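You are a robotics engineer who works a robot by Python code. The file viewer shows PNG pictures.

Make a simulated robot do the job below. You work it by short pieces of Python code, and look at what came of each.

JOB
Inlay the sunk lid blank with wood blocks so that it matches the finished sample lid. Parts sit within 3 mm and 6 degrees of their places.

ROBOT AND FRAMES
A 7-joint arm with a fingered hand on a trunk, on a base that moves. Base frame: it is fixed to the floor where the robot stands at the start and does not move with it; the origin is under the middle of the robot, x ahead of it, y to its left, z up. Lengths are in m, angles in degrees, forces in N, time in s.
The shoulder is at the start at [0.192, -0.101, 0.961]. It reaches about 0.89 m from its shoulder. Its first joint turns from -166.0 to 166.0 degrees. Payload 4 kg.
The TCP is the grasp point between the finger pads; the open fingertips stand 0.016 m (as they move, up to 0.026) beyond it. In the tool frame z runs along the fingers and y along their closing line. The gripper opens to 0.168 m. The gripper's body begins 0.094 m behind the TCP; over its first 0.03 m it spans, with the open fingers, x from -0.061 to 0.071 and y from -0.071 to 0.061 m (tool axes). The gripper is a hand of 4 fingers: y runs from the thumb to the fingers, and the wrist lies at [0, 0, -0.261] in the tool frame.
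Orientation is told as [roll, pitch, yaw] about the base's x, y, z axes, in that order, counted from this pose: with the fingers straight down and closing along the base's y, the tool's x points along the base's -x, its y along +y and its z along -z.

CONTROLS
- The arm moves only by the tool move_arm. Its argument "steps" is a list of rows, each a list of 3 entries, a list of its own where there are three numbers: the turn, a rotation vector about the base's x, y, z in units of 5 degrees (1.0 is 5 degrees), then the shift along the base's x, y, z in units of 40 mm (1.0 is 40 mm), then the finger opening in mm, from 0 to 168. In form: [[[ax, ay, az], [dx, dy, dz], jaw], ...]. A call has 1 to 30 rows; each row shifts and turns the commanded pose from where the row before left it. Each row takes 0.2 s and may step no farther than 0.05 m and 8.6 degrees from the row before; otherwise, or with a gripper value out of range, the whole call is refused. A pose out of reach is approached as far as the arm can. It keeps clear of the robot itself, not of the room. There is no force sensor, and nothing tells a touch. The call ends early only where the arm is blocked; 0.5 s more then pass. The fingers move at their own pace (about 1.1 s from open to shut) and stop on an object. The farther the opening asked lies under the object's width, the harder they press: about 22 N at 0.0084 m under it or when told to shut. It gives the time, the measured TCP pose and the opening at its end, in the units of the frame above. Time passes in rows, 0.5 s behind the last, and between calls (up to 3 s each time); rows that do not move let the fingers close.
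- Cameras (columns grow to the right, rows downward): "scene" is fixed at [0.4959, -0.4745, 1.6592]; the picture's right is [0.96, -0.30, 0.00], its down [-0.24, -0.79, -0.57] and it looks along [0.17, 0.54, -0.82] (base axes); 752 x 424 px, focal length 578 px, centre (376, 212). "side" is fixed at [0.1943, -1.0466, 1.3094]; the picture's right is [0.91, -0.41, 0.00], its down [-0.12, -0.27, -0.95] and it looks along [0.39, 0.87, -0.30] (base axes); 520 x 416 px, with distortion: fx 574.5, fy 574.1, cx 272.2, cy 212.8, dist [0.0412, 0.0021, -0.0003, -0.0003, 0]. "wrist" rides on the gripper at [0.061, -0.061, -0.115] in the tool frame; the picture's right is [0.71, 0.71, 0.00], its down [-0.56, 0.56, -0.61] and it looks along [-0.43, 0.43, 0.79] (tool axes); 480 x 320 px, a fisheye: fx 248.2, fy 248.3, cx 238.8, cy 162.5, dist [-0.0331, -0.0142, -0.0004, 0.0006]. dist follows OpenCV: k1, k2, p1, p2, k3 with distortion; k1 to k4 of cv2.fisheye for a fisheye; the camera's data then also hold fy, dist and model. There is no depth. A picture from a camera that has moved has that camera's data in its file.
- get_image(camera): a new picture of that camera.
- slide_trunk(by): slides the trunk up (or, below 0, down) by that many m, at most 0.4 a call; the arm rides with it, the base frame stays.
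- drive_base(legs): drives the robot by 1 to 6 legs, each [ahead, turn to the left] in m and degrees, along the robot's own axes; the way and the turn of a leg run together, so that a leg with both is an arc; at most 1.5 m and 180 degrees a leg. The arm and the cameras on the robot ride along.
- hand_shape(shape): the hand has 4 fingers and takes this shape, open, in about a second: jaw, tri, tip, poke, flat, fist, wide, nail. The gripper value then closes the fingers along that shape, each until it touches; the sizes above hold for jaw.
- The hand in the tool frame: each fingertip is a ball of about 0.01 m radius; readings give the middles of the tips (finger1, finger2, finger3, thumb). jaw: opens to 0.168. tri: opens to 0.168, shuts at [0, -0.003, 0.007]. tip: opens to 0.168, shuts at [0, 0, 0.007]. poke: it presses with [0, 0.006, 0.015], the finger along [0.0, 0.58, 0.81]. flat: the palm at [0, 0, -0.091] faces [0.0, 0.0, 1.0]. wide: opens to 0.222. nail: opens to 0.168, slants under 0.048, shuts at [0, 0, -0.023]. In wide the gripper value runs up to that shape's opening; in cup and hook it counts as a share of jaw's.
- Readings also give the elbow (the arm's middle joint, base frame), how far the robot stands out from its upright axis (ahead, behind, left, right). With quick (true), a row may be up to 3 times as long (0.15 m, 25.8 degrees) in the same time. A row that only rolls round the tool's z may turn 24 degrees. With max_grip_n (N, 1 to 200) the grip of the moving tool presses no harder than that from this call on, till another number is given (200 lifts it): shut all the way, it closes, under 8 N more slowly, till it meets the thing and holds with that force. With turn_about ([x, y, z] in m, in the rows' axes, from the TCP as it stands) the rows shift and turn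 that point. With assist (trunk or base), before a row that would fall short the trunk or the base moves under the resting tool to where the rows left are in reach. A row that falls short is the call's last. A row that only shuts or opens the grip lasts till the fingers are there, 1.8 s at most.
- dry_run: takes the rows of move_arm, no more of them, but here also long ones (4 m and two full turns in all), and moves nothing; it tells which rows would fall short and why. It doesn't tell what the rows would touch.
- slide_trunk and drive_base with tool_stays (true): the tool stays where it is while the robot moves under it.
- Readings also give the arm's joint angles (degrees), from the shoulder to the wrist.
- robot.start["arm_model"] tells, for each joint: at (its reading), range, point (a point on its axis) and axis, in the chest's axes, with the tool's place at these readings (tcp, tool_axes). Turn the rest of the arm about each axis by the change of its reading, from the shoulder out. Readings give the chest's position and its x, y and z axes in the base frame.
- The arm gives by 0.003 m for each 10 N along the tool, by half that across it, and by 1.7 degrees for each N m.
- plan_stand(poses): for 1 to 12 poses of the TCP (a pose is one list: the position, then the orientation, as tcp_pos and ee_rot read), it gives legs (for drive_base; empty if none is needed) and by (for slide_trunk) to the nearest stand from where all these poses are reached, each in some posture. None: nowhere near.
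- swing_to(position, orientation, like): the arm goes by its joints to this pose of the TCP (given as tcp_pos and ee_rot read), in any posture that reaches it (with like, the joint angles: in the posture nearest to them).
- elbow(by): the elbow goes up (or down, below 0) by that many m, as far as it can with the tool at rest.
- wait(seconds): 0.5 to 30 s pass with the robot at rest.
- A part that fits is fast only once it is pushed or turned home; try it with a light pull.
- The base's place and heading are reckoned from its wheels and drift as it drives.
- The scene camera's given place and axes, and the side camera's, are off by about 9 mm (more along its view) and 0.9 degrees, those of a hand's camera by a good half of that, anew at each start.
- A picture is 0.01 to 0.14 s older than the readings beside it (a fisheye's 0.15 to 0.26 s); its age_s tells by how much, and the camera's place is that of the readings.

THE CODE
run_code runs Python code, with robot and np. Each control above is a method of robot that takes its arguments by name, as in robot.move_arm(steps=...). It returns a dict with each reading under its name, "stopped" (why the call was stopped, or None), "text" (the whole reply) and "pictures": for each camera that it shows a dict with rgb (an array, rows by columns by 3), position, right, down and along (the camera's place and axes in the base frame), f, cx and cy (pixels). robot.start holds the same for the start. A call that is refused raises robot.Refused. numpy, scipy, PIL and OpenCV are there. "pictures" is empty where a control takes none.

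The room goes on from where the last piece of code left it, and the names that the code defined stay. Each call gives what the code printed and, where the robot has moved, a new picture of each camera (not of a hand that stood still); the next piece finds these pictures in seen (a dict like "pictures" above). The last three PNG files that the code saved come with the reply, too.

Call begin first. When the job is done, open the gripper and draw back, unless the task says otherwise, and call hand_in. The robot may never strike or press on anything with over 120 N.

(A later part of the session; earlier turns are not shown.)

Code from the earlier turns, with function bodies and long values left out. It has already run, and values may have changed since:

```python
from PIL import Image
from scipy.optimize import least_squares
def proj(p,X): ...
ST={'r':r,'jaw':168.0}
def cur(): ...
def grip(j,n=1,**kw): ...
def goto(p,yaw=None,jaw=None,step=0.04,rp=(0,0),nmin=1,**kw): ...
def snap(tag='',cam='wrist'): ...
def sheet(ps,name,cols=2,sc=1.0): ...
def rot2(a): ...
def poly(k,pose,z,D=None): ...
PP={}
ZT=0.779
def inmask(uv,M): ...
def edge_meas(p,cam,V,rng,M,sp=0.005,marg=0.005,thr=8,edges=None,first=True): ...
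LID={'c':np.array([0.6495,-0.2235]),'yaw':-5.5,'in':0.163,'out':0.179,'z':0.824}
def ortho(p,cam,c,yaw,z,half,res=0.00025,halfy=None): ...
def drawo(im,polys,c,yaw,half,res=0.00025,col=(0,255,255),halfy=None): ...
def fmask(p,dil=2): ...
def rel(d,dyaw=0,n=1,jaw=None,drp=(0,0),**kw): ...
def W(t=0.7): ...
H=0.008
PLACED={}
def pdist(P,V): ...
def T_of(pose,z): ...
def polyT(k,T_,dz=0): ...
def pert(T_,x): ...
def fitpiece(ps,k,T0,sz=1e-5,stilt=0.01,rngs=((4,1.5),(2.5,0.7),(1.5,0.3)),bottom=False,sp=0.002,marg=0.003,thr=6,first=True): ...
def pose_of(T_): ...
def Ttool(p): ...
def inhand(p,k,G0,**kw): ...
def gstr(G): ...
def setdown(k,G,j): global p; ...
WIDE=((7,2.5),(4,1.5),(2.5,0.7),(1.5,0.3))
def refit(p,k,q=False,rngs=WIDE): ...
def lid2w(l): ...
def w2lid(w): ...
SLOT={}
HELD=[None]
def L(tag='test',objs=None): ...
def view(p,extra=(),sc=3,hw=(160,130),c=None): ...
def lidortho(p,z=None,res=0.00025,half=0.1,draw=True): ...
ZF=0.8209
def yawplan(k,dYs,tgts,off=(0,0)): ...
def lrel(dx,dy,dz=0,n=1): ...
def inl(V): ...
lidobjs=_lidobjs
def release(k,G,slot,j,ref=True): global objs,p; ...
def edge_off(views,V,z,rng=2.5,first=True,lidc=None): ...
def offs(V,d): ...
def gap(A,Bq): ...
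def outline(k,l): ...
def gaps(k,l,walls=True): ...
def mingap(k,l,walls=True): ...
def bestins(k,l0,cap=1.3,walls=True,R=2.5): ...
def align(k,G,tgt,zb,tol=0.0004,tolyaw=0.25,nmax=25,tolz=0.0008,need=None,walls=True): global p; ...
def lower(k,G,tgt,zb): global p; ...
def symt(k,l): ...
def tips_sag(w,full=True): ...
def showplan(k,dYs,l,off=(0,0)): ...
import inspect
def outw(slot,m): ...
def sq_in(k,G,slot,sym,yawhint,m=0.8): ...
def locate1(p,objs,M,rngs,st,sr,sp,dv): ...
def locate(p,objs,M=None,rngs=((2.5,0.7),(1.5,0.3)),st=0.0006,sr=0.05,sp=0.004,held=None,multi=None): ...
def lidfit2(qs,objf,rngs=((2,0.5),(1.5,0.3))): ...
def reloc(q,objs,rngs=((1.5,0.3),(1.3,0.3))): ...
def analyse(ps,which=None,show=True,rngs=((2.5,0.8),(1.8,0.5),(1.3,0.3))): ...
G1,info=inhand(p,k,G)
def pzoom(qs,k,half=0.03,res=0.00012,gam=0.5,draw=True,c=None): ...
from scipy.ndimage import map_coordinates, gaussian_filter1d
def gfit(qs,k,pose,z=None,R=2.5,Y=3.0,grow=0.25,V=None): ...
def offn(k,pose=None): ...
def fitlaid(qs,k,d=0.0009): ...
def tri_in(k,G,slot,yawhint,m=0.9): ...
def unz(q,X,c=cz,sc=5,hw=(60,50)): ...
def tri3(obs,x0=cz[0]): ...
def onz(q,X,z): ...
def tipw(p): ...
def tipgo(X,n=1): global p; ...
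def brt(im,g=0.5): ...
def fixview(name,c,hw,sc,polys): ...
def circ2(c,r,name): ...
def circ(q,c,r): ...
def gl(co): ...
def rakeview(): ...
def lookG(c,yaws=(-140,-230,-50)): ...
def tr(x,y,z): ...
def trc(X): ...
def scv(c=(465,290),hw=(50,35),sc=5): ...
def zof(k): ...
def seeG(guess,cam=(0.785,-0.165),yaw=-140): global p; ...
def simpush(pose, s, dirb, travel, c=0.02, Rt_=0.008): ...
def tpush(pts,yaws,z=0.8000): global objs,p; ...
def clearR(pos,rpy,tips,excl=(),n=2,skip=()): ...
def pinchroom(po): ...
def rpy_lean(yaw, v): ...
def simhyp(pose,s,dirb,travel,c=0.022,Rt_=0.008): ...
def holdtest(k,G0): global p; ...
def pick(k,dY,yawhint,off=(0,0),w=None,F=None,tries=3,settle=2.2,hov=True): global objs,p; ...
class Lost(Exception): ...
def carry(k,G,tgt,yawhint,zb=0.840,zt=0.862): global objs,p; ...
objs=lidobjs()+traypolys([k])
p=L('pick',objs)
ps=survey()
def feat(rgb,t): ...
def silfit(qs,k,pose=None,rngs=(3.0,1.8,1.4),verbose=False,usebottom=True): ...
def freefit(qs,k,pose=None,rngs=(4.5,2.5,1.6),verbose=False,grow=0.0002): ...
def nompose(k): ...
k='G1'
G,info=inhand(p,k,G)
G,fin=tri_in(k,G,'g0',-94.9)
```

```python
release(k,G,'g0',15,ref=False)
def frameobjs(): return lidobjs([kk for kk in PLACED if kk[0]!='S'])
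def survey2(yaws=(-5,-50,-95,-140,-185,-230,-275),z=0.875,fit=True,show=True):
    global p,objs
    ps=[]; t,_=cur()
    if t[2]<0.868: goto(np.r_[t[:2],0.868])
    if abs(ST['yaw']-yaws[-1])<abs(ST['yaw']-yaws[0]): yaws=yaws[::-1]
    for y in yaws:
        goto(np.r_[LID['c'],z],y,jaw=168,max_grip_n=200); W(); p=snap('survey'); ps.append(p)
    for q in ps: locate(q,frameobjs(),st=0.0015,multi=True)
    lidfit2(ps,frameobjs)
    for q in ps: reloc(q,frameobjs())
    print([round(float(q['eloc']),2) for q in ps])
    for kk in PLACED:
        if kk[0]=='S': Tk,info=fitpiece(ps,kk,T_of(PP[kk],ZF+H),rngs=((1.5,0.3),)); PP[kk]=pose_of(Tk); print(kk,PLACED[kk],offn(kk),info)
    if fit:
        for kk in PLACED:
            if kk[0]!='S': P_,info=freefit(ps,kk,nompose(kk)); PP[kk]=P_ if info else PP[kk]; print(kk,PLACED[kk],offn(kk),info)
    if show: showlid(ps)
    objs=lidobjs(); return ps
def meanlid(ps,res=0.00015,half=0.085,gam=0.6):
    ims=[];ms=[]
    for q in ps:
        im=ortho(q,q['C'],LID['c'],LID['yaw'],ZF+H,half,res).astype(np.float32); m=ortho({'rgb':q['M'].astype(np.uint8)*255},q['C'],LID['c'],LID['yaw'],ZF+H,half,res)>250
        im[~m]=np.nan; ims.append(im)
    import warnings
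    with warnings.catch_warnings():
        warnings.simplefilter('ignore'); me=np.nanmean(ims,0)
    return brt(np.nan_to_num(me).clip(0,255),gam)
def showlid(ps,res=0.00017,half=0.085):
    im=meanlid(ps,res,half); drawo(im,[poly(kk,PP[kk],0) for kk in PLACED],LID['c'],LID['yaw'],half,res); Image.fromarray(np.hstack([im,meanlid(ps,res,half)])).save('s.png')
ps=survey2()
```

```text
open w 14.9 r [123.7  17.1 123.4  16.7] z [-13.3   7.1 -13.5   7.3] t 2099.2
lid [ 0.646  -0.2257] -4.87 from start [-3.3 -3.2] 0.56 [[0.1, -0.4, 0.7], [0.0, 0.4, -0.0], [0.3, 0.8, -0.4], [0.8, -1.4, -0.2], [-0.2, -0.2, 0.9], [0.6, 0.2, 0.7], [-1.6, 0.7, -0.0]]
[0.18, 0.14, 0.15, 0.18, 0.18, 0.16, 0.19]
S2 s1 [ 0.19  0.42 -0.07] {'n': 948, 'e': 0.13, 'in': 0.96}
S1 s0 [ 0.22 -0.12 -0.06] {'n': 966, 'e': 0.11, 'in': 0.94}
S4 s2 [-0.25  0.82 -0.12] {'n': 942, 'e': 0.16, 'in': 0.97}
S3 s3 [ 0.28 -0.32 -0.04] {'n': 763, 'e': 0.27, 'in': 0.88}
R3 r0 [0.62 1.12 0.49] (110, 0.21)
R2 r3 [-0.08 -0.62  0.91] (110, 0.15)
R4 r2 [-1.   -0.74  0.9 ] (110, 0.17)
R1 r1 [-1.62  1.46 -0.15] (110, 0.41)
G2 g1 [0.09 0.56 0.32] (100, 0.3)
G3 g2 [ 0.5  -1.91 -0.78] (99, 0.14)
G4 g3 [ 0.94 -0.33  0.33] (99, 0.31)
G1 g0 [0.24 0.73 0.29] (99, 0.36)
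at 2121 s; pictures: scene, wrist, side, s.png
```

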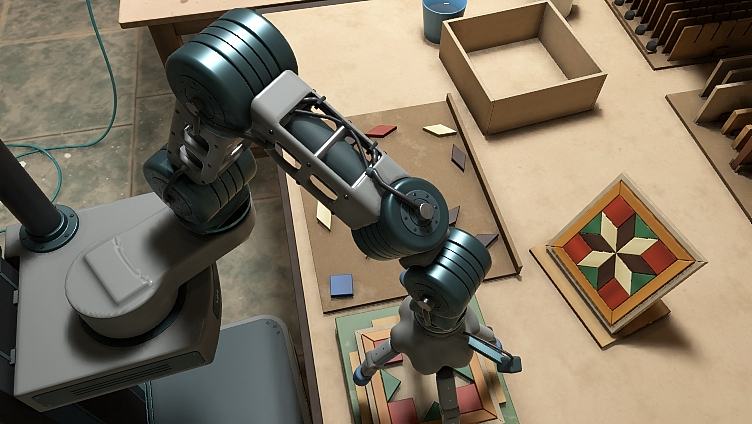

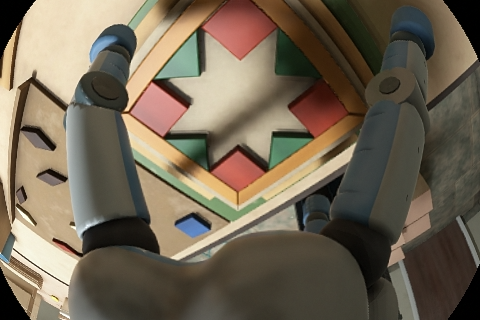

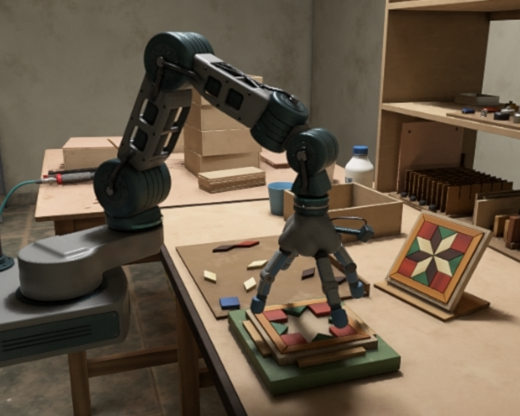

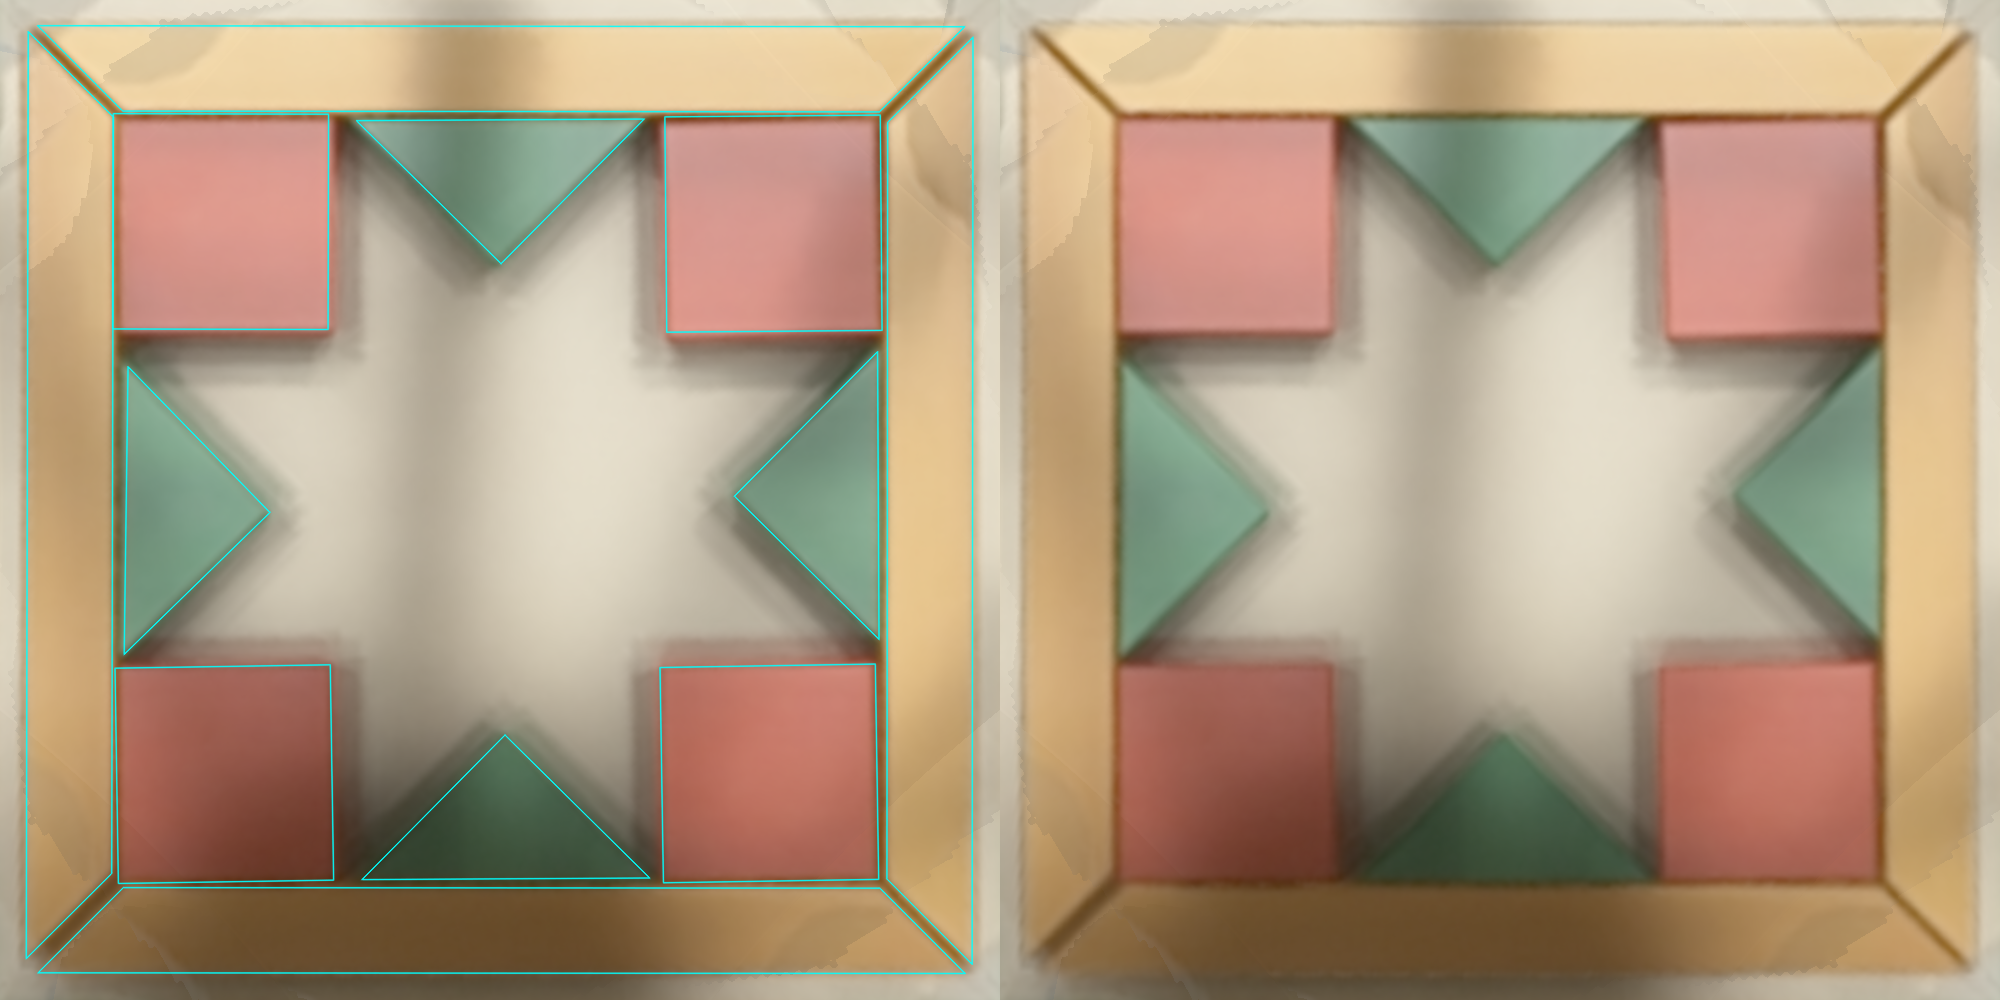

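```python
PP['R1']=lid2w(np.r_[SLOT['r1'][:2]+[-0.0009,0.0011],w2lid(PP['R1'])[2]])
PP['R3']=lid2w(np.r_[SLOT['r0'][:2]+[0.0004,0.0006],w2lid(PP['R3'])[2]+0.4])
for i in range(4):
    s='d%d'%i; l=bestins('D1',SLOT[s],cap=1.8,R=4); print(s,np.round((l-SLOT[s])*1000,1),gaps('D1',l),'| nominal',gaps('D1',SLOT[s]),'| +1.2',gaps('D1',outw(s,1.2)))
for k in ('D1','D2','D3','D4'):
    print(k,PP[k].round(3))
    for dY in (22.5,-22.5,157.5,202.5):
        o=yawplan(k,[dY],sum([symt(k,SLOT['d%d'%i]) for i in range(4)],[]))
        if o: print('  ',dY,o[0][1],o[0][4],[(float(a[2]),int(a[3]),float(a[5])) for a in o if a[3]>25])
```

```text
d0 [-3.1 -1.1  0. ] {'R3': 1.83, 'G1': 1.8} | nominal {'S1': 0.86, 'R3': 0.71, 'G1': 0.37} | +1.2 {'S1': -0.25, 'R3': 0.25, 'G1': -0.09}
d1 [ 0.6 -1.6  0. ] {'S2': 2.7, 'R1': 1.88, 'G2': 1.88} | nominal {'S2': 1.07, 'R1': 1.25, 'G2': 1.16} | +1.2 {'S2': -0.04, 'R1': 0.79, 'G2': 0.7}
d2 [4.  0.6 0. ] {'R4': 1.46, 'G3': 1.36} | nominal {'S4': 0.93, 'R4': 0.84, 'G3': -1.03} | +1.2 {'S4': -0.18, 'R4': 0.38, 'G3': -1.49}
d3 [-1.9  4.   0. ] {'R2': 1.9, 'G4': 1.79} | nominal {'S3': 0.96, 'R2': 0.02, 'G4': 0.27} | +1.2 {'S3': -0.15, 'R2': -0.44, 'G4': -0.19}
D1 [   0.666    0.272 -171.27 ]
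   22.5 -148.8 (5.5, 'tray') [(-139.9, 87, 197.6), (-229.9, 81, 107.6), (-49.9, 83, 287.6), (-139.9, 87, 197.6), (-49.9, 80, 287.6), (-229.9, 84, 467.6)]
   -22.5 -193.8 (5.5, 'tray') [(-184.9, 42, 197.6), (-274.9, 36, 107.6), (-94.9, 42, 287.6), (-184.9, 42, 197.6), (-94.9, 42, 287.6), (-274.9, 39, 467.6)]
   157.5 -13.8 (5.5, 'tray') [(-184.9, 122, 17.6), (-4.9, 40, 197.6), (-94.9, 122, 107.6), (-4.9, 32, 197.6), (-184.9, 122, 377.6), (-94.9, 122, 467.6)]
   202.5 31.2 (5.5, 'tray') [(-139.9, 77, 17.6), (-49.9, 77, 107.6), (-139.9, 77, 377.6), (-49.9, 77, 467.6)]
D2 [  0.855   0.167 -92.963]
   22.5 -70.5 (-4.8, 'rail') [(-139.9, 158, 197.6), (-229.9, 81, 107.6), (-49.9, 83, 287.6), (-139.9, 158, 197.6), (-49.9, 80, 287.6), (-229.9, 84, 467.6)]
   -22.5 -115.5 (-5.0, 'rail') [(-4.9, 40, 17.6), (-184.9, 124, 197.6), (-274.9, 36, 107.6), (-94.9, 128, 287.6), (-184.9, 132, 197.6), (-4.9, 32, 377.6), (-94.9, 125, 287.6), (-274.9, 39, 467.6)]
   157.5 64.5 (-5.0, 'rail') []
D3 [   0.788    0.04  -145.45 ]
   22.5 -122.9 (5.5, 'tray') [(-139.9, 150, 197.6), (-229.9, 81, 107.6), (-49.9, 83, 287.6), (-139.9, 150, 197.6), (-49.9, 80, 287.6), (-229.9, 84, 467.6)]
   -22.5 -167.9 (3.7, 'rail') [(-4.9, 40, 17.6), (-184.9, 105, 197.6), (-274.9, 36, 107.6), (-94.9, 105, 287.6), (-184.9, 105, 197.6), (-4.9, 32, 377.6), (-94.9, 105, 287.6), (-274.9, 39, 467.6)]
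   157.5 12.1 (3.7, 'rail') [(-4.9, 40, 197.6), (-94.9, 59, 107.6), (-4.9, 32, 197.6), (-94.9, 59, 467.6)]
D4 [   0.824   -0.022 -174.178]
   22.5 -151.7 (5.5, 'tray') [(-139.9, 127, 197.6), (-229.9, 81, 107.6), (-49.9, 83, 287.6), (-139.9, 127, 197.6), (-49.9, 80, 287.6), (-229.9, 84, 467.6)]
   -22.5 -196.7 (-13.1, 'sample2') [(-184.9, 82, 197.6), (-274.9, 36, 107.6), (-94.9, 82, 287.6), (-184.9, 82, 197.6), (-94.9, 82, 287.6), (-274.9, 39, 467.6)]
   157.5 -16.7 (-13.1, 'sample2') [(-184.9, 82, 17.6), (-4.9, 40, 197.6), (-94.9, 82, 107.6), (-4.9, 32, 197.6), (-184.9, 82, 377.6), (-94.9, 82, 467.6)]
   202.5 28.3 (5.5, 'tray') [(-139.9, 37, 17.6), (-49.9, 37, 107.6), (-139.9, 37, 377.6), (-49.9, 37, 467.6)]
at 2121 s; pictures: none, as the robot has not moved
```

```python
k='D3'; G=pick(k,22.5,-122.9,tries=3); print(G is not None)
if G is not None: Image.fromarray(brt(view(p,[polyT(k,Ttool(p)@G)],sc=5,hw=(100,80)),0.6)).save('z.png')
```

```text
D3 moved [-1.75 -0.16  0.33] {'n': 29, 'e': 0.04, 'in': 0.93}
[-39.2, 48.1, 31.1, 99.5, 0.8, 49.1, 23.5]
 down [-1.2 -0.8 13.4] w 14.7 r [120.3  13.  120.   14. ] z [-9.6  4.6 -9.   4.9] t 2137.1
 moved in closing (piece axes) [-0.57  0.12] 0.87
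 shut [-1.53 -1.04 13.68] yaw -158.14 tilt [ 0.5 -0.3] w 14.4 r [107.9  11.7 108.7  16. ] z [ 0.   5.5 -0.9  5.3] t 2139.8
 lift [0.7931 0.0447 0.8232] [-0.56 -0.13 13.68] yaw -158.20 tilt [ 0.5 -0.3] {'n': 23, 'e': 0.06, 'in': 0.87} w 13.1 r [111.2  12.8 111.   13.7] z [-1.7  5.2 -2.7  6.2] t 2141.7 HELD
 test [-0.63 -0.21 13.68] yaw -158.12 tilt [ 0.5 -0.3] {'n': 23, 'e': 0.03, 'in': 0.91} w 13.1 r [111.2  12.8 111.   13.7] z [-1.7  5.2 -2.7  6.2] t 2145.4 OK
True
at 2145 s; pictures: scene, wrist, side, z.png
```

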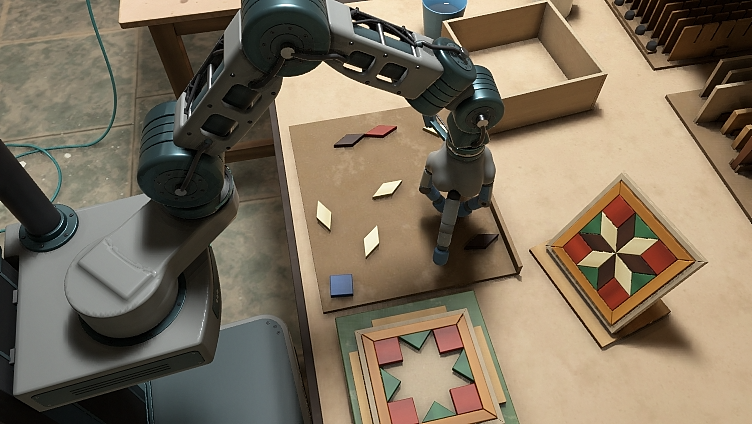

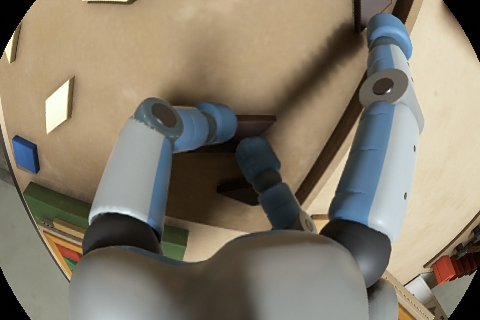

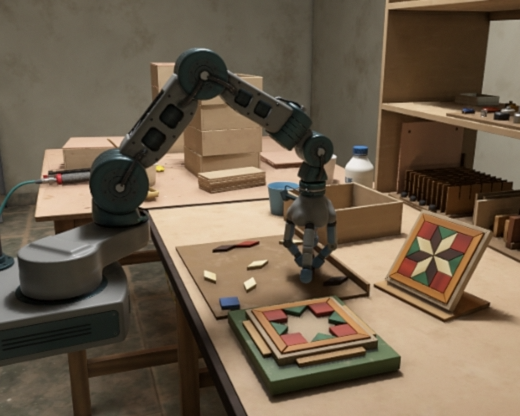

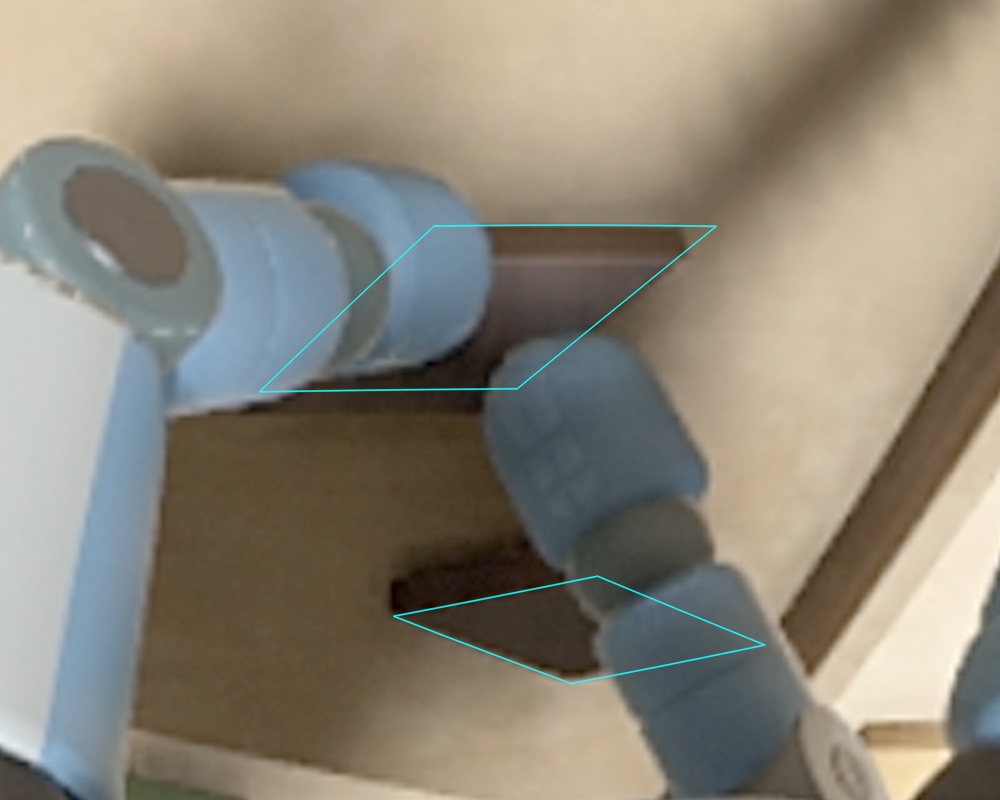

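```python
def silpiece(ps,k,T0,sz=1e-5,stilt=0.01,rngs=((4,1.5),(2.5,0.7),(1.5,0.3)),sp=0.002,marg=0.003,thr=5,**kw):
    if isinstance(ps,dict): ps=[ps]
    x=np.zeros(6); info={'n':0,'e':9,'in':0}; Vl0=offs(polyT(k,np.eye(4)),0.0002)
    for rng,fs in rngs:
        Tc=pert(T0,x); ob=[]
        for p in ps:
            if 'M' not in p: p['M']=fmask(p)
            X=[];U=[];Nn=[]; Vt_=Vl0@Tc[:3,:3].T+Tc[:3,3]
            for e in range(len(Vl0)):
                d=Vt_[(e+1)%len(Vl0)]-Vt_[e]; d/=np.linalg.norm(d); v=p['C']['position']-Vt_[e]; tn=v@[d[1],-d[0],0]/v[2]
                Vl=Vl0+[0,0,-H+0.0003 if tn>0 else -0.0003]; V=Vl@Tc[:3,:3].T+Tc[:3,3]
                for e_,t,u,n,g in edge_meas(p,p['C'],V,rng,p['M'],sp=sp,marg=marg,thr=thr,edges=[e],first=True): X.append(Vl[e]*(1-t)+Vl[(e+1)%len(V)]*t);U.append(u);Nn.append(n)
            if X: ob.append((p,*map(np.array,(X,U,Nn))))
        if not ob: return T0,{'n':0,'e':9,'in':0}
        def raw(x):
            Q=pert(T0,x); return np.concatenate([((proj(p['C'],X@Q[:3,:3].T+Q[:3,3])-U)*Nn).sum(1) for p,X,U,Nn in ob])
        def f(x):
            res=raw(x); res=np.sign(res)*fs*np.sqrt(np.log1p((res/fs)**2))/0.5
            return np.r_[res,x[:2]/0.01,x[2]/sz,x[3:5]/np.radians(stilt),x[5]/0.3]
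        so=least_squares(f,x,x_scale=[.001]*3+[.03]*3,max_nfev=20); x=so.x; r_=raw(x)
        info={'n':len(r_),'e':round(float(np.median(np.abs(r_))),2),'in':round(float((np.abs(r_)<0.6).mean()),2)}
    return pert(T0,x),info
_fitpiece=fitpiece
def fitpiece(ps,k,T0,**kw):
    if k[0]=='D' and k not in PLACED: return silpiece(ps,k,T0,**kw)
    return _fitpiece(ps,k,T0,**kw)
G1,info=inhand(p,k,G,rngs=WIDE); print(gstr(G1),info)
im1=brt(view(p,[polyT(k,Ttool(p)@G1),polyT(k,Ttool(p)@G1,-H)],sc=5,hw=(80,60)),0.6)
setdown(k,G1,18); grip(34,max_grip_n=200); rel([0,0,0.008]); W(); p=L('x',objs); refit(p,k)
Image.fromarray(np.hstack([im1,brt(view(p,[polyT(k,T_of(PP[k],ZT)),polyT(k,T_of(PP[k],ZT),-H)],sc=5,hw=(80,60)),0.6)])).save('z.png')
```

```text
Traceback (most recent call last):
  File "code150", line 27, in <module>
    G1,info=inhand(p,k,G,rngs=WIDE); print(gstr(G1),info)
            ~~~~~~^^^^^^^^^^^^^^^^^
  File "code32", line 5, in inhand
    Tk2,info=fitpiece(p,k,Tp,**a); return np.linalg.inv(Ttool(p))@Tk2,info
             ~~~~~~~~^^^^^^^^^^^^
  File "code150", line 25, in fitpiece
    if k[0]=='D' and k not in PLACED: return silpiece(ps,k,T0,**kw)
                                             ~~~~~~~~^^^^^^^^^^^^^^
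  File "code150", line 8, in silpiece
    X=[];U=[];Nn=[]; Vt_=Vl0@Tc[:3,:3].T+Tc[:3,3]
                         ~~~^~~~~~~~~~~~
ValueError: matmul: Input operand 1 has a mismatch in its core dimension 0, with gufunc signature (n?,k),(k,m?)->(n?,m?) (size 3 is different from 2)
at 2145 s; pictures: none, as the robot has not moved
```

```python
exec(inspect.getsource(silpiece).replace("Vl0=offs(polyT(k,np.eye(4)),0.0002)","Vl0=offs(polyT(k,np.eye(4)),0.0002); Vl0=np.c_[Vl0,np.zeros(len(Vl0))]"))
G1,info=inhand(p,k,G,rngs=WIDE); print(gstr(G1),info)
im1=brt(view(p,[polyT(k,Ttool(p)@G1),polyT(k,Ttool(p)@G1,-H)],sc=5,hw=(80,60)),0.6)
setdown(k,G1,18); grip(34,max_grip_n=200); rel([0,0,0.008]); W(); p=L('x',objs); refit(p,k)
Image.fromarray(np.hstack([im1,brt(view(p,[polyT(k,T_of(PP[k],ZT)),polyT(k,T_of(PP[k],ZT),-H)],sc=5,hw=(80,60)),0.6)])).save('z.png')
```

```text
[-6.78 -0.27 13.64] yaw -158.05 tilt [ 0.5 -0.3] {'n': 32, 'e': 0.04, 'in': 0.91}
D3 moved [-1.47 -0.13 -0.56] {'n': 32, 'e': 0.09, 'in': 0.97}
D3 moved [-0.09  0.11 -0.04] {'n': 30, 'e': 0.12, 'in': 0.97}
at 2153 s; pictures: scene, wrist, side, z.png
```

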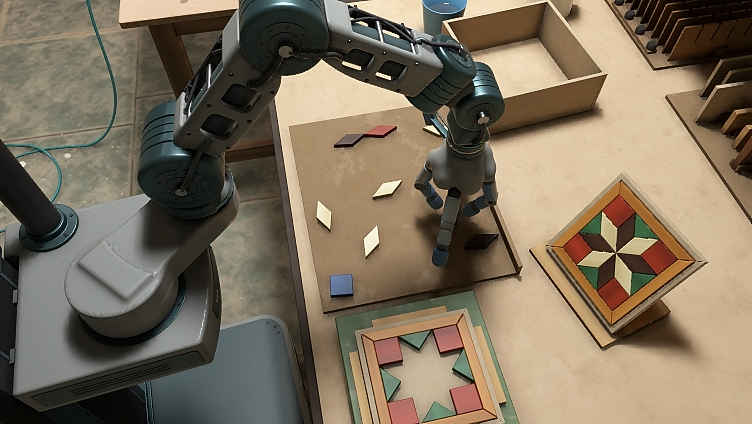

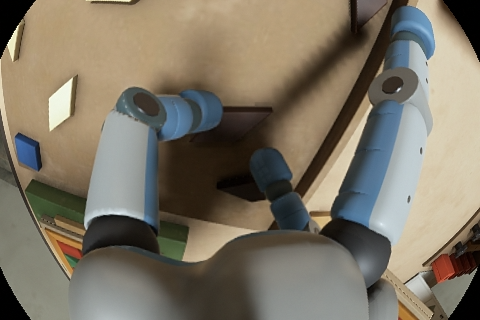

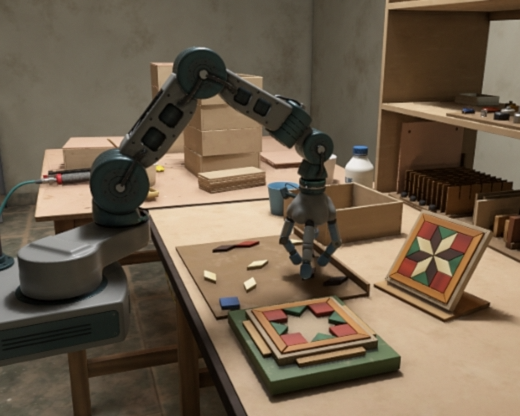

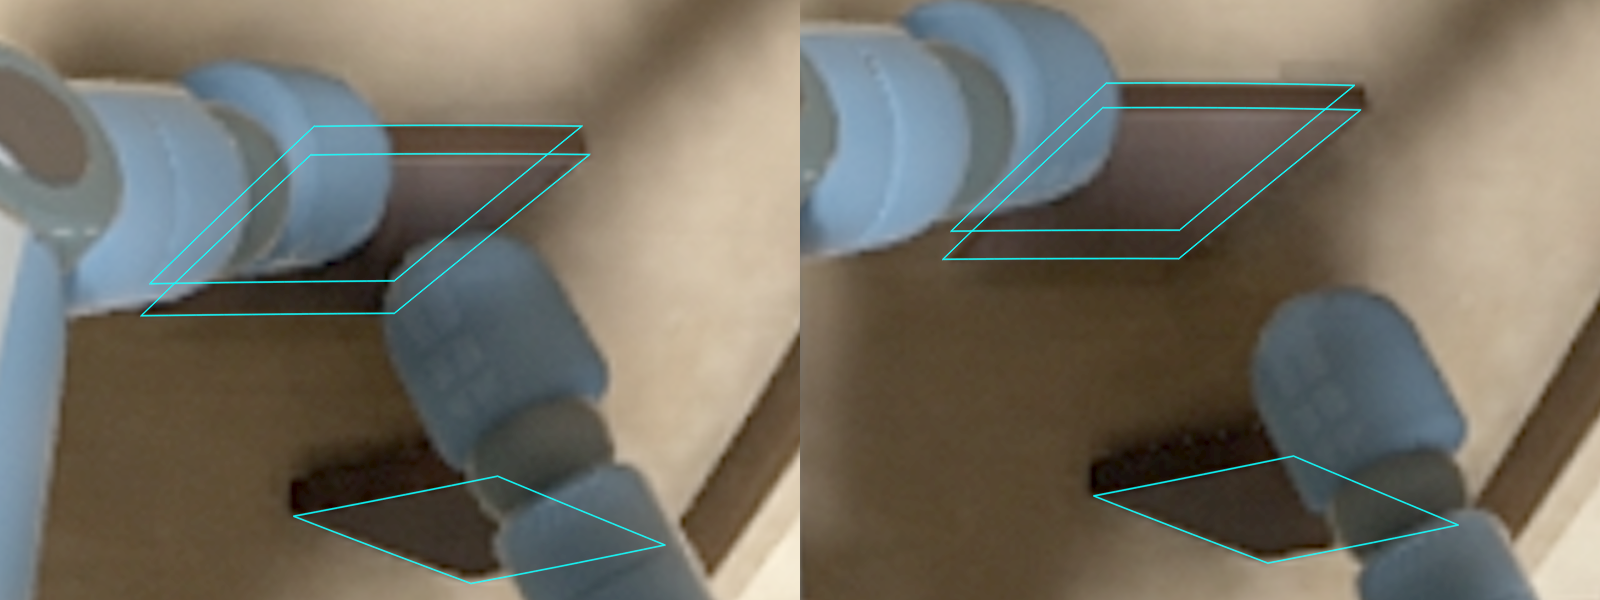

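```python
G=pick(k,22.5,-122.9,tries=3,hov=False); print(G is not None)
def handview(k,G): return brt(view(p,[polyT(k,Ttool(p)@G),polyT(k,Ttool(p)@G,-H)],sc=5,hw=(80,60)),0.6)
if G is not None: Image.fromarray(handview(k,G)).save('z.png')
```

```text
down [ 0.1 -0.1 12.4] w 13.5 r [125.2  14.8 124.2  15.2] z [-12.8   7.4 -12.7   6.4] t 2166.0
 moved in closing (piece axes) [-1.39  0.24] -0.51
 shut [ 0.22  0.3  15.22] yaw -156.98 tilt [0.1 0.5] w 5.0 r [107.6  12.5 108.2  12.6] z [0.1 7.  0.1 6.9] t 2169.0
 lift [0.7867 0.0387 0.8231] [ 0.27  0.36 15.22] yaw -157.15 tilt [0.1 0.5] {'n': 26, 'e': 0.09, 'in': 0.96} w 4.7 r [107.6  12.5 105.8  12.6] z [0.1 7.  0.2 6.9] t 2171.0 HELD
 test [ 0.3   0.38 15.22] yaw -157.17 tilt [0.1 0.5] {'n': 26, 'e': 0.11, 'in': 0.96} w 4.7 r [107.6  12.5 105.8  12.6] z [0.1 7.  0.2 6.9] t 2174.6 OK
True
at 2175 s; pictures: scene, wrist, side, z.png
```

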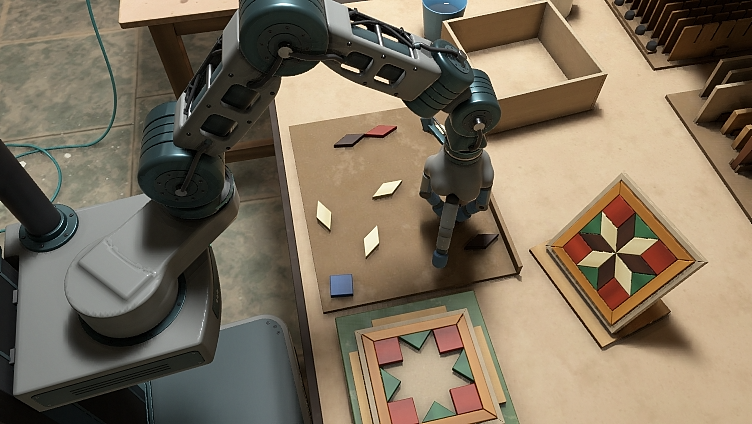

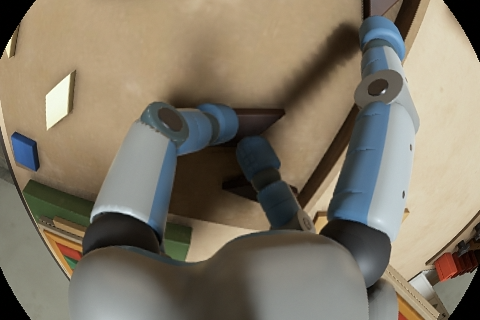

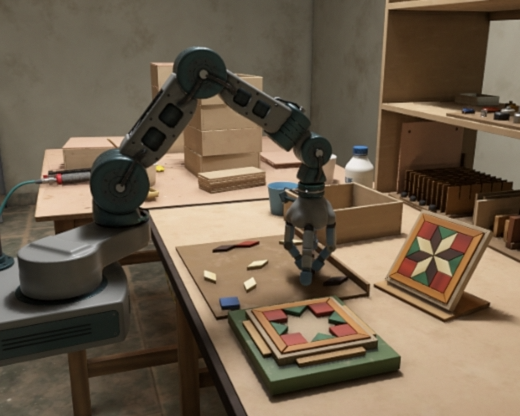

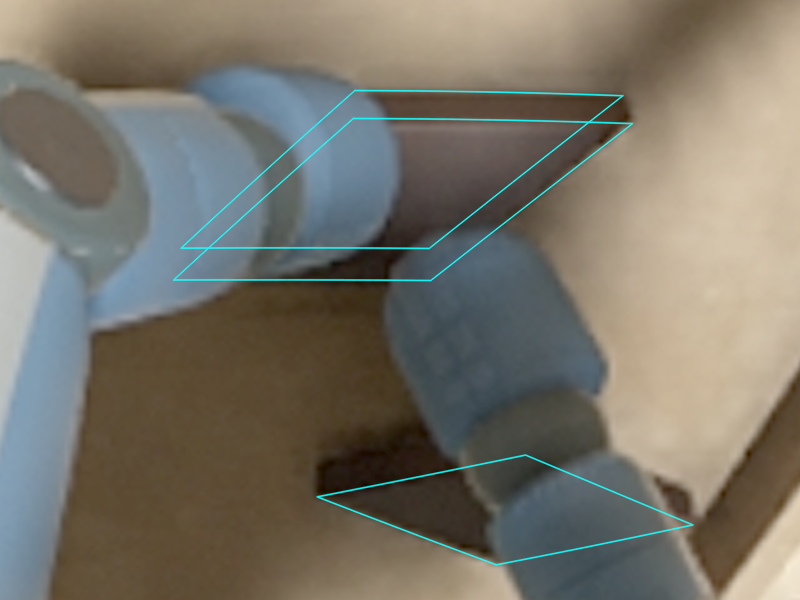

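```python
def fixG(k,G):
    G=G.copy(); G[2,3]=np.clip(G[2,3],0.0138,0.0147); G1,info=inhand(p,k,G,rngs=((2.5,0.7),(1.5,0.3))); print(' fixG',gstr(G1),info); return G1
def bestins2(k,l0,cap=1.8,R=6):
    best=None; u=l0[:2]/np.linalg.norm(l0[:2]); v=np.array([-u[1],u[0]])
    for a in np.arange(-R,1.6,0.25):
        for b in np.arange(-2,2.01,0.125):
            l=l0+np.r_[(u*a+v*b)/1000,0]; sc_=min(mingap(k,l),cap)-0.03*np.hypot(a,b)
            if best is None or sc_>best[0]: best=(sc_,l)
    return best[1]
def rh_in(k,G,l0,yawhint,cap=2.2,R=7):
    li=bestins2(k,l0,cap,R); print('insert at',np.round((li-l0)*1000,1),gaps(k,li)); tgt=lid2w(li); carry(k,G,tgt,yawhint)
    G1,info=inhand(p,k,G,rngs=((2.5,0.7),(1.5,0.3))); print(gstr(G),'|',gstr(G1),info)
    if info['in']>0.7 and np.linalg.norm(G1[:3,3]-G[:3,3])<0.0012: G=G1
    HELD[0]=(k,G)
    align(k,G,tgt,0.8305,tol=0.0006); lower(k,G,tgt,0.8268); lower(k,G,tgt,0.8225)
    return G,li
G=fixG(k,G); l0=SLOT['d2'].copy(); G,li=rh_in(k,G,l0,-139.9); Image.fromarray(handview(k,G)).save('z.png')
```

```text
fixG [ 0.4   0.11 14.7 ] yaw -157.18 tilt [0.1 0.5] {'n': 26, 'e': 0.11, 'in': 0.96}
insert at [6.2 1.5 0. ] {'R4': 2.31, 'G3': 2.28}
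w 4.7 r [107.6  12.5 105.8  12.6] z [0.1 7.  0.2 6.9] t 2182.0 [-16.2, 70.7, 15.7, 114.5, 0.0, 50.1, -4.9]
[ 0.4   0.11 14.7 ] yaw -157.18 tilt [0.1 0.5] | [ 0.39  0.14 14.7 ] yaw -156.90 tilt [0.1 0.5] {'n': 27, 'e': 0.05, 'in': 0.93}
align 1 [0.06 0.27 0.24] bottom 0.8298 {'R4': 2.57, 'G3': 2.14} 274 0.34
lower 0.8268 bottom 0.8269 err [0.14 0.29 0.26] seen [0.18 0.27 0.31] {'n': 27, 'e': 0.07, 'in': 0.93} {'R4': 2.58, 'G3': 2.19}
lower 0.8225 bottom 0.8215 err [-0.03 -0.61  0.24] seen [-0.11 -0.56  0.08] {'n': 27, 'e': 0.07, 'in': 1.0} {'R4': 1.68, 'G3': 2.7}
at 2186 s; pictures: scene, wrist, side, z.png
```

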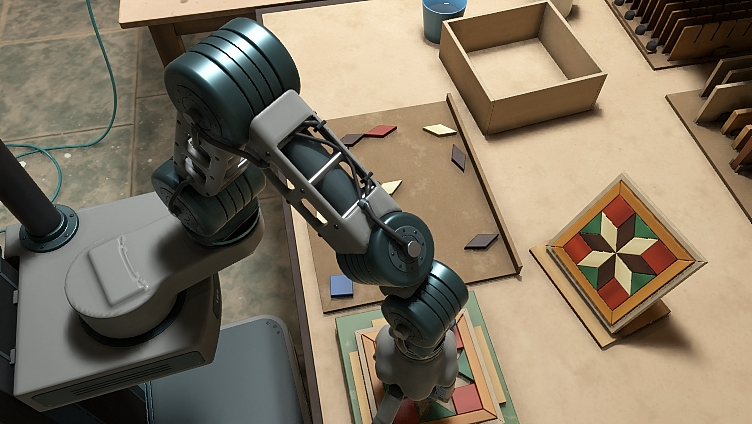

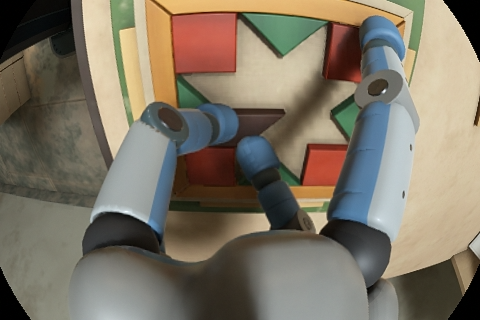

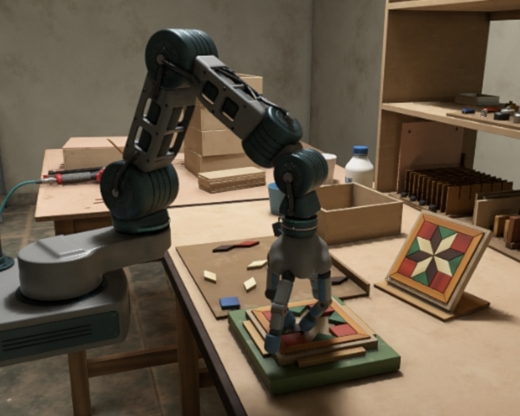

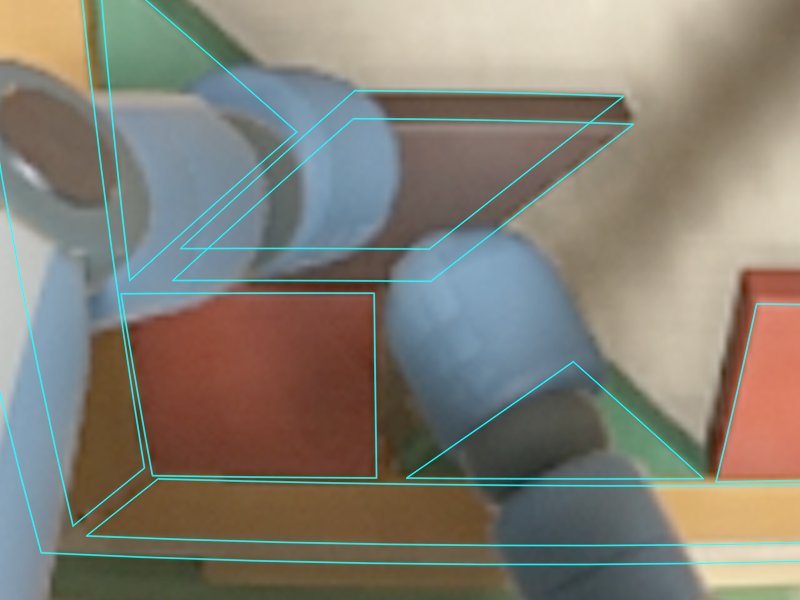

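```python
def heldl(G): return w2lid(pose_of(Ttool(p)@G))
def nudge(k,G,kk,want,u,short=0.3,zb=0.8222):
    """move held piece along lid direction u until it touches piece kk at lid pose want"""
    global p
    u=np.array(u,float)/np.linalg.norm(u); l=heldl(G); B_=outline(kk,want); s=0
    while gap(outline(k,l+np.r_[u*s/1000,0]),B_)*1000>short and s<9: s+=0.05
    tg=l+np.r_[u*s/1000,0]; print('nudge',kk,'by',round(s,2))
    for frac in (0.6,1,1,1):
        l=heldl(G); e=(tg-l)[:2]*1000
        if e@u<0.25: break
        dz=(zb-((Ttool(p)@G)[2,3]-H))*1000; lrel(*(e*frac),dz if abs(dz)>0.4 else 0); W(); p=L('nudge',objs); print('   left',round(float((tg-heldl(G))[:2]@u*1000),2),'gap to wanted',round(gap(outline(k,heldl(G)),B_)*1000,2))
    PP[kk]=lid2w(want)
def wantl(kk,dx,dy): l=w2lid(nompose(kk)); return l+[dx/1000,dy/1000,0]
objs=lidobjs(['G3']); nudge(k,G,'G3',wantl('G3',-0.8,0),(-1,1)); objs=lidobjs()
fin=lid2w(outw('d2',1.1)); align(k,G,fin,0.8222,tol=0.0004,nmax=8,tolz=0.0006)
G1,info=inhand(p,k,G,rngs=((2,0.5),(1.5,0.3))); print(gstr(G1),info); Image.fromarray(handview(k,G)).save('z.png')
```

```text
nudge G3 by 4.85
   left 2.67 gap to wanted 2.96
   left 0.63 gap to wanted 0.91
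   left -0.23 gap to wanted 0.06
align 4 [ 0.13 -0.13  0.2 ] bottom 0.8216 {'S4': 0.09, 'R4': 0.3, 'G3': 1.15} 258 0.39
[ 0.58  0.4  14.7 ] yaw -156.97 tilt [0.1 0.5] {'n': 28, 'e': 0.06, 'in': 0.93}
at 2195 s; pictures: scene, wrist, side, z.png
```

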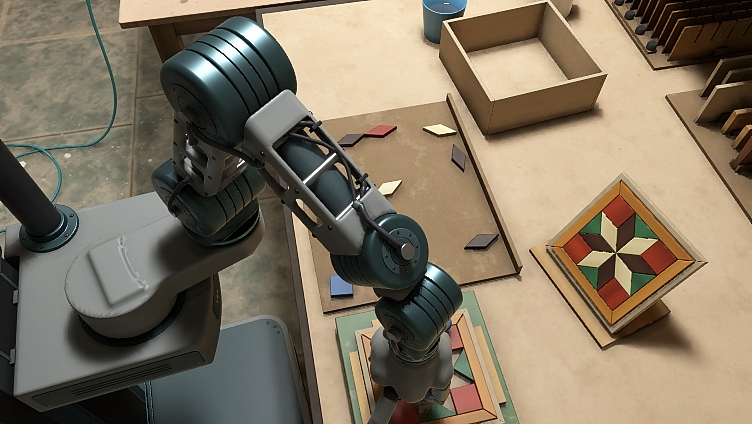

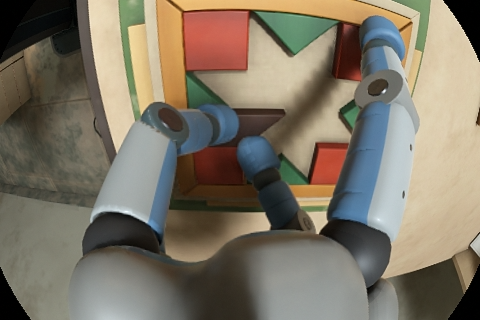

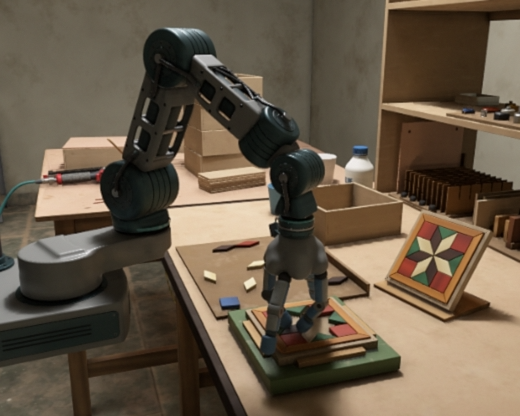

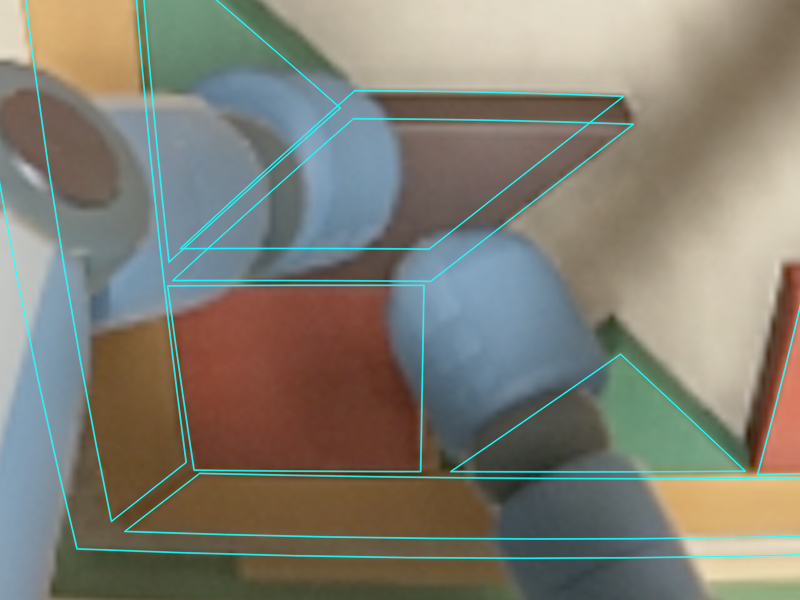

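```python
release(k,G,'d2',16,ref=False); ps=survey2()
```

```text
open w 17.2 r [123.8  17.  124.3  17.4] z [-12.5   6.  -13.    5.9] t 2197.3
lid [ 0.6469 -0.2257] -4.89 from start [-2.4 -3.1] 0.53 [[-0.2, 0.1, 0.5], [1.3, -0.3, -0.5], [-0.2, -0.1, 0.9], [0.8, 0.9, -0.0], [-0.6, -0.6, 0.9], [-0.9, 0.7, -0.3], [-0.2, -0.7, 0.5]]
[0.19, 0.18, 0.17, 0.16, 0.18, 0.16, 0.2]
S2 s1 [ 0.23  0.43 -0.04] {'n': 932, 'e': 0.14, 'in': 0.95}
S1 s0 [ 0.24 -0.03 -0.08] {'n': 969, 'e': 0.14, 'in': 0.94}
S4 s2 [-0.27  0.84 -0.13] {'n': 916, 'e': 0.16, 'in': 0.98}
S3 s3 [ 0.41 -0.33 -0.04] {'n': 777, 'e': 0.25, 'in': 0.84}
R3 r0 [0.65 1.08 0.53] (110, 0.15)
R2 r3 [-0.07 -0.56  0.86] (110, 0.13)
R4 r2 [-0.93 -0.97 -0.12] (60, 0.39)
R1 r1 [-1.37  1.53  0.73] (108, 0.3)
G2 g1 [0.03 0.71 0.43] (100, 0.4)
G3 g2 [0.36 0.58 0.6 ] (50, 0.19)
G4 g3 [ 1.07 -0.37  0.28] (100, 0.3)
G1 g0 [0.4  0.88 0.12] (100, 0.38)
D3 d2 [-1.76 -0.73  0.65] (140, 0.35)
at 2219 s; pictures: scene, wrist, side, s.png
```

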